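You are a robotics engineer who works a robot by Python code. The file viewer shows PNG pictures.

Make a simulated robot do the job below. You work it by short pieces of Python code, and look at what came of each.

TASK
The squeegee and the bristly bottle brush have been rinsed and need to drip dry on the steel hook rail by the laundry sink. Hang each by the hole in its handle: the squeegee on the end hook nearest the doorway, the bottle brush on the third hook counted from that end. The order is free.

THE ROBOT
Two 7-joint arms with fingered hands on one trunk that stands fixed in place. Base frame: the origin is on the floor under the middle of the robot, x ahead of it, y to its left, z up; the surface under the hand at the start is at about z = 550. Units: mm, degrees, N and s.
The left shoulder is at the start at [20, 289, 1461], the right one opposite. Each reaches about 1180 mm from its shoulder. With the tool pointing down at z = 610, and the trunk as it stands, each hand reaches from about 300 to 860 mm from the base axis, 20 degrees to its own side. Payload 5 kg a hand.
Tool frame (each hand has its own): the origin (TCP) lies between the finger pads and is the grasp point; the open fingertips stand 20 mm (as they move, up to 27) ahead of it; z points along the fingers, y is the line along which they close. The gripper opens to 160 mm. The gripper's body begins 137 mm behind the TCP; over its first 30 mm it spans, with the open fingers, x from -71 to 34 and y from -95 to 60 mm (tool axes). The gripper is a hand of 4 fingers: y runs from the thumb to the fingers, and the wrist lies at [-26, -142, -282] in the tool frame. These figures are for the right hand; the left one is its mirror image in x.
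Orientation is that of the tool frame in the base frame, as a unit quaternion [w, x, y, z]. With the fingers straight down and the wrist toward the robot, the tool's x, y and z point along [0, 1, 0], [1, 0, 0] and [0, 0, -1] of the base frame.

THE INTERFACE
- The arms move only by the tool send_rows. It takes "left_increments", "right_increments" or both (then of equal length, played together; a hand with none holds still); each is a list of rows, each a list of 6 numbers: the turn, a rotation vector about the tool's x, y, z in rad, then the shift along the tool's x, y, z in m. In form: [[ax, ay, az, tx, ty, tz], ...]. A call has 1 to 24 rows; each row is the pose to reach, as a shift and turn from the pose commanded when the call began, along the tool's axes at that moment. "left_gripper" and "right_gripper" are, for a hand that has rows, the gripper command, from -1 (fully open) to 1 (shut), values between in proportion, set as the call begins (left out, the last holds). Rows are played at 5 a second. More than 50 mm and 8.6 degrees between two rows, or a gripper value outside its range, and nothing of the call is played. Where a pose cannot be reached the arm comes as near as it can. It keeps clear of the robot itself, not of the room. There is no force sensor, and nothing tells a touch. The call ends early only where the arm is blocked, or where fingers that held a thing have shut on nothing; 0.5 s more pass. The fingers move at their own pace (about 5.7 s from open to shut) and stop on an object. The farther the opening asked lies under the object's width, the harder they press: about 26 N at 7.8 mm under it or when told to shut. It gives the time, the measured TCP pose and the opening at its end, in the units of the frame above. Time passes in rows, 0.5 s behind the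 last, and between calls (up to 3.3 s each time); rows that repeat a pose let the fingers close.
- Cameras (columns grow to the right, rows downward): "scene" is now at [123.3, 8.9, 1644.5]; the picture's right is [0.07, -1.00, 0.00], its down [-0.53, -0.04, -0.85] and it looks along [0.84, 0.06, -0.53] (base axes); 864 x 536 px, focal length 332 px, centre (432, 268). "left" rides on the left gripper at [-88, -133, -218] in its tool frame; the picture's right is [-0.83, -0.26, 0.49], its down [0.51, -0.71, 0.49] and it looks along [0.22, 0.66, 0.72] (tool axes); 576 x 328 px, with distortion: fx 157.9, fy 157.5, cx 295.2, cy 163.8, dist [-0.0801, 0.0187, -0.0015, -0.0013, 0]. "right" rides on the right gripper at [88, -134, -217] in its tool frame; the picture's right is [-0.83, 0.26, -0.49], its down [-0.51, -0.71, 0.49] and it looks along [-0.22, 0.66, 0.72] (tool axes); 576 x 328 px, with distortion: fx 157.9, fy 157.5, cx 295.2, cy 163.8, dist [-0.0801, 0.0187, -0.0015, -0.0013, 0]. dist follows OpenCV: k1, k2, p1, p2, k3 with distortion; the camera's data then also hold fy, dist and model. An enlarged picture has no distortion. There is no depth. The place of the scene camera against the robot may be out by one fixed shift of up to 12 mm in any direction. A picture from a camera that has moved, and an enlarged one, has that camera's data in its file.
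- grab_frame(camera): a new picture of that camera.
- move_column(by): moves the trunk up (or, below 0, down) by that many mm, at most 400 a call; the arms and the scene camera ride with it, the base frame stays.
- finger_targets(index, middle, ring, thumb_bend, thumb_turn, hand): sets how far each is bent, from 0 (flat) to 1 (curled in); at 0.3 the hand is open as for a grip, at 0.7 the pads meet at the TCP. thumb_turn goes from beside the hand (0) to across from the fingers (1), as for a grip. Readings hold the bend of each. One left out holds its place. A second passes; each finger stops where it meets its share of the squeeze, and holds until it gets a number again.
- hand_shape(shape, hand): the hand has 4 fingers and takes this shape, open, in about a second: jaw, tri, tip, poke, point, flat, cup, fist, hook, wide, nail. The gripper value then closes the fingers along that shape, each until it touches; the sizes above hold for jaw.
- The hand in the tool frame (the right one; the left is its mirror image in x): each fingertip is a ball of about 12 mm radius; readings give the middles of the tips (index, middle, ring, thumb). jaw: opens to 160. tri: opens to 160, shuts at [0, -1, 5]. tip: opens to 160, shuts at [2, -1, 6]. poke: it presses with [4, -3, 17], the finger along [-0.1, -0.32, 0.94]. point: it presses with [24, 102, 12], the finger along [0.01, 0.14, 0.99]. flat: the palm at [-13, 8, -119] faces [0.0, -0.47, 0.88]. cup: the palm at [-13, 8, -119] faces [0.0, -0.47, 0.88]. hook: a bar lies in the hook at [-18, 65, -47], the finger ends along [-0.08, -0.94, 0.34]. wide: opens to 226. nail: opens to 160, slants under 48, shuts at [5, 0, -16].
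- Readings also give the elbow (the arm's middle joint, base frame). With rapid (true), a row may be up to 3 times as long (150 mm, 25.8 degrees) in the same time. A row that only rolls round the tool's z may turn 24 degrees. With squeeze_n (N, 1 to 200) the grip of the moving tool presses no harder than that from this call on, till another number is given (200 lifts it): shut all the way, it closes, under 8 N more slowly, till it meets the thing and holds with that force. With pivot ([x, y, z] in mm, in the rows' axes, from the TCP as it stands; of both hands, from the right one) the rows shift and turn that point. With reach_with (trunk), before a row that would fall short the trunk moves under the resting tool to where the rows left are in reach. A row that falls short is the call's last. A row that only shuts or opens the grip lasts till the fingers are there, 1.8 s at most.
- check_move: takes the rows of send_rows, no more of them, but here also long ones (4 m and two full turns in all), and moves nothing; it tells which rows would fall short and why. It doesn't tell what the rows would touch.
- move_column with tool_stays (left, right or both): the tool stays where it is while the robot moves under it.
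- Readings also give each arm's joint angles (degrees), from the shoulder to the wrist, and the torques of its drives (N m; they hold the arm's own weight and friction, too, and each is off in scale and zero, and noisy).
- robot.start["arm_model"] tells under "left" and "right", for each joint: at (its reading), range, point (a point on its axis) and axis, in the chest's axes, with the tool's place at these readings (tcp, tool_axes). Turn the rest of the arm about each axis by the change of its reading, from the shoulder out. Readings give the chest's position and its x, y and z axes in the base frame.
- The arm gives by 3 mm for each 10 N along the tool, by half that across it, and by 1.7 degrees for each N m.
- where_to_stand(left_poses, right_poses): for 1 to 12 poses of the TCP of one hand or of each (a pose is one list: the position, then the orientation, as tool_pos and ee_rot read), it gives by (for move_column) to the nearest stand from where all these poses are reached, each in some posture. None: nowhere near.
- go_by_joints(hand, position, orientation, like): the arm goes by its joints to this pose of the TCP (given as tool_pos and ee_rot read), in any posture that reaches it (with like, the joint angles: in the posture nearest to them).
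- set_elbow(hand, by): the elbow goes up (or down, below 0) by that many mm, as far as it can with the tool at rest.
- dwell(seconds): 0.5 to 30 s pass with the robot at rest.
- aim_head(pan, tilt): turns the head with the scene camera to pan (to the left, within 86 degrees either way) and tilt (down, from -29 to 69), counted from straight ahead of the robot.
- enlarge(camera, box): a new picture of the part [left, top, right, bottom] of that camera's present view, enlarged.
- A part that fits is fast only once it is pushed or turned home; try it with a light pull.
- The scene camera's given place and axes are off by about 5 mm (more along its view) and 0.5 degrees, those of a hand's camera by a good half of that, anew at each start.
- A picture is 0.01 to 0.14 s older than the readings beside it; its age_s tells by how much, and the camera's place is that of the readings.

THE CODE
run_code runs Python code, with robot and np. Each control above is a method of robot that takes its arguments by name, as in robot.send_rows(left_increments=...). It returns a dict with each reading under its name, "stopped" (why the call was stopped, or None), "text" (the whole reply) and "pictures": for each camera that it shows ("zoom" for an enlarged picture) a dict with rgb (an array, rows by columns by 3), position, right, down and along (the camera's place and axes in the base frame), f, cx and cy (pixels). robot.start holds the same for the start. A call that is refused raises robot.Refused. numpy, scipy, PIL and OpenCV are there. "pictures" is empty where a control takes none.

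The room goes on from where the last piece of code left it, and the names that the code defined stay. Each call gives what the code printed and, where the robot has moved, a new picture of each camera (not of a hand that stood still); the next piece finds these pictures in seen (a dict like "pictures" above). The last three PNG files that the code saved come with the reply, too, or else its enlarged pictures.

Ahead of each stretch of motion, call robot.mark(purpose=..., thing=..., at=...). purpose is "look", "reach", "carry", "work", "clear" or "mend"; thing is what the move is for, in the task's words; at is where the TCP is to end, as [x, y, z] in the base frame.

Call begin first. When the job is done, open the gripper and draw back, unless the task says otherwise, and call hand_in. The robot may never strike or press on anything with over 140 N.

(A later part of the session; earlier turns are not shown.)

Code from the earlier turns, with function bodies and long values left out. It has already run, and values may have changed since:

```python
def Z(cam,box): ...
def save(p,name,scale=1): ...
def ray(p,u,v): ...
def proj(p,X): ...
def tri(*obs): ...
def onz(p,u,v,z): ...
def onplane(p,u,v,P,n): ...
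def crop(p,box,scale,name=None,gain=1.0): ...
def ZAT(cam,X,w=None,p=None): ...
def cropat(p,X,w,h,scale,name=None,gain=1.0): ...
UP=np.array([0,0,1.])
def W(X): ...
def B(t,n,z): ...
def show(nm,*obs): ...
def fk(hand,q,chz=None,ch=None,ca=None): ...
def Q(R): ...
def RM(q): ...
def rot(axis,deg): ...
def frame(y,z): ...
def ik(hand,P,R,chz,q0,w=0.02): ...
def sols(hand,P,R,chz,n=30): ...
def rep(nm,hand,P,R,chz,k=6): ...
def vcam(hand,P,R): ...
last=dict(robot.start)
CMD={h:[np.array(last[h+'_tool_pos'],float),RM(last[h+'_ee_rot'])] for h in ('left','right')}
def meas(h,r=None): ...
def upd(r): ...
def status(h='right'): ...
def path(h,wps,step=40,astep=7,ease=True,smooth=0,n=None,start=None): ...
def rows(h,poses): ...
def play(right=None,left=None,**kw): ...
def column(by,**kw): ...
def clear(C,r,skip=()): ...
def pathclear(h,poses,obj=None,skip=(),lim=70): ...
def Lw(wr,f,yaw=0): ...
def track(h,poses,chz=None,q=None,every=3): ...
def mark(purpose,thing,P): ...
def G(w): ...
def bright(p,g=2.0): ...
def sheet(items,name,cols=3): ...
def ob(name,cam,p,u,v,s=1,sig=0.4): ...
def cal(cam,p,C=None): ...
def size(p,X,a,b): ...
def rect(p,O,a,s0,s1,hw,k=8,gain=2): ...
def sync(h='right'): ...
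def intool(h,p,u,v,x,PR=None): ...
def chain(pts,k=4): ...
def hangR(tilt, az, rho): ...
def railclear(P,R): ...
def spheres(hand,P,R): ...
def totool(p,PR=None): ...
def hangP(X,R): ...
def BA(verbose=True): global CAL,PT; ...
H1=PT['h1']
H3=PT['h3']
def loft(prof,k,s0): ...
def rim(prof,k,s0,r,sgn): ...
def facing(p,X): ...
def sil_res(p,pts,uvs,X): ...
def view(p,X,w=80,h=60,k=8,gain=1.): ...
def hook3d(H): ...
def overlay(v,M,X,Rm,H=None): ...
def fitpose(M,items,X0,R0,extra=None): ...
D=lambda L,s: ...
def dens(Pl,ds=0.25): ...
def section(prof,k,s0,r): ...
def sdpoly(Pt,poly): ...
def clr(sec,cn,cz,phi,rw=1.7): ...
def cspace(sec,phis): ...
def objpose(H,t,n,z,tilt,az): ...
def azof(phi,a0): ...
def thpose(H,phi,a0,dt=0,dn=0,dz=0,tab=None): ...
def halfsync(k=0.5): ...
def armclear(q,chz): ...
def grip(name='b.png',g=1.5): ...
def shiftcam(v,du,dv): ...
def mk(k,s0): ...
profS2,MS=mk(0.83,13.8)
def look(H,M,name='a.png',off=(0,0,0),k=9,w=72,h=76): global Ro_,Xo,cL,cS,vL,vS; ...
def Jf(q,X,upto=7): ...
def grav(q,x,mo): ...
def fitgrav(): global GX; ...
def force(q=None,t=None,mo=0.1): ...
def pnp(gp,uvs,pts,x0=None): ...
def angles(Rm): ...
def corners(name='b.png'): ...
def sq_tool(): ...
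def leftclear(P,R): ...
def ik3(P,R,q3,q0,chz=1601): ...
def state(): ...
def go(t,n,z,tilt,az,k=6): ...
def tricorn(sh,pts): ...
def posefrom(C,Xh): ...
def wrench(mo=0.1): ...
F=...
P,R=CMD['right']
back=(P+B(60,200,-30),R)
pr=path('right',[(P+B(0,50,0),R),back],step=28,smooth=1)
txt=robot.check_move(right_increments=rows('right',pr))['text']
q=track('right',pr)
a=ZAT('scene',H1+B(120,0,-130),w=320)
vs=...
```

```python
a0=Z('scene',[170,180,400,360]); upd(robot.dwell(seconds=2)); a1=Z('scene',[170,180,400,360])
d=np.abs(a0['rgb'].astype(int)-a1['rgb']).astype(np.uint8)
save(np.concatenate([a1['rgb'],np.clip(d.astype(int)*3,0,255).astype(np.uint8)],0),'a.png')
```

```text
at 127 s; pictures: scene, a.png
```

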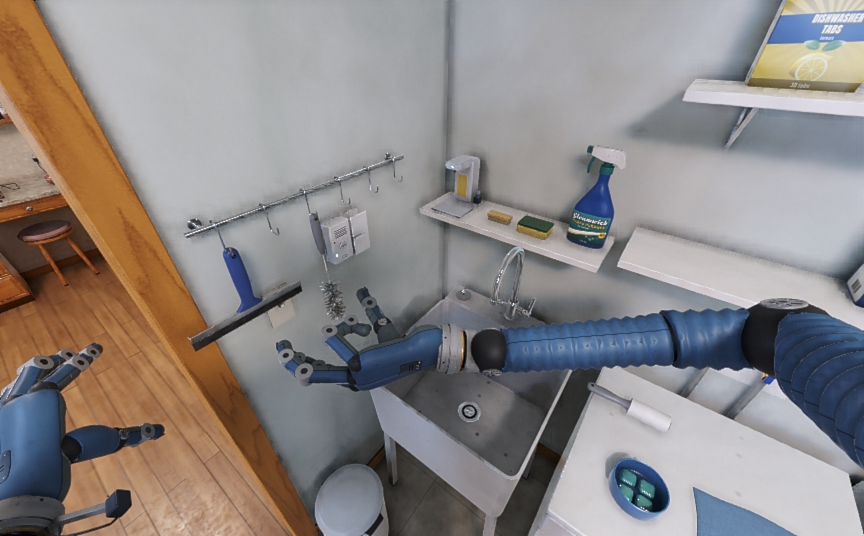

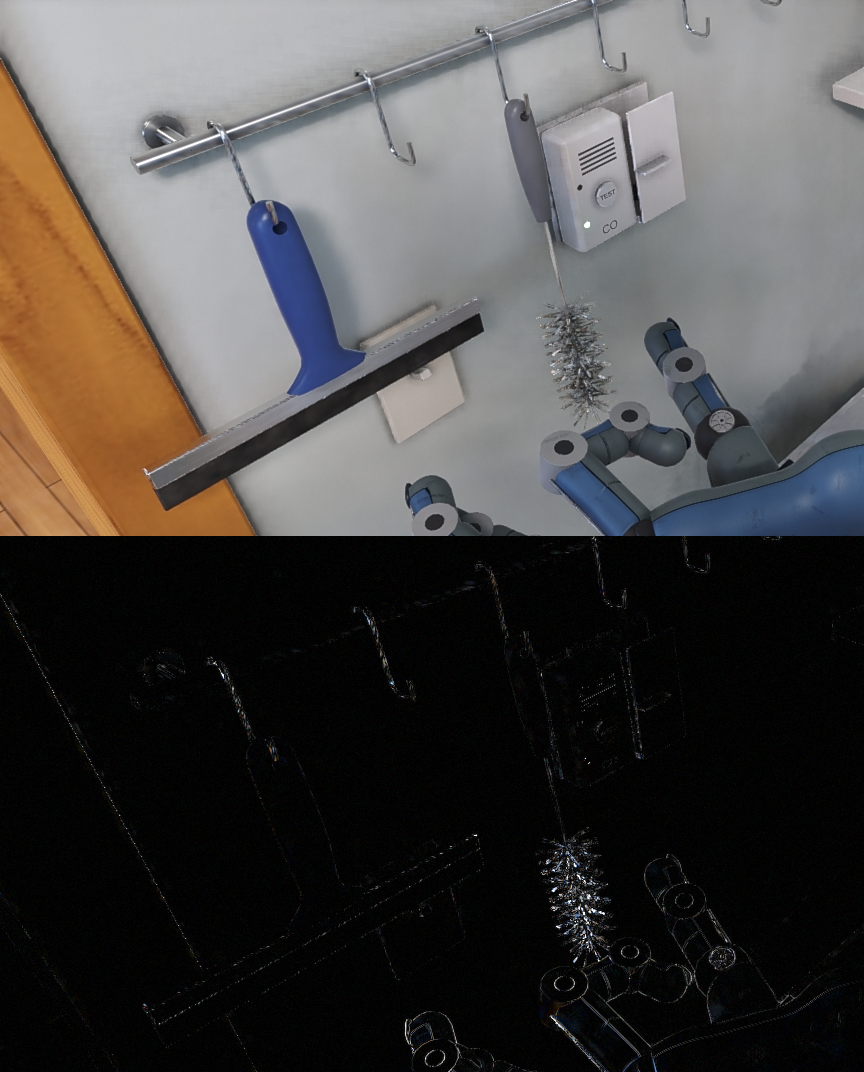

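Request:
hand_in()

```text
Handed in.
```

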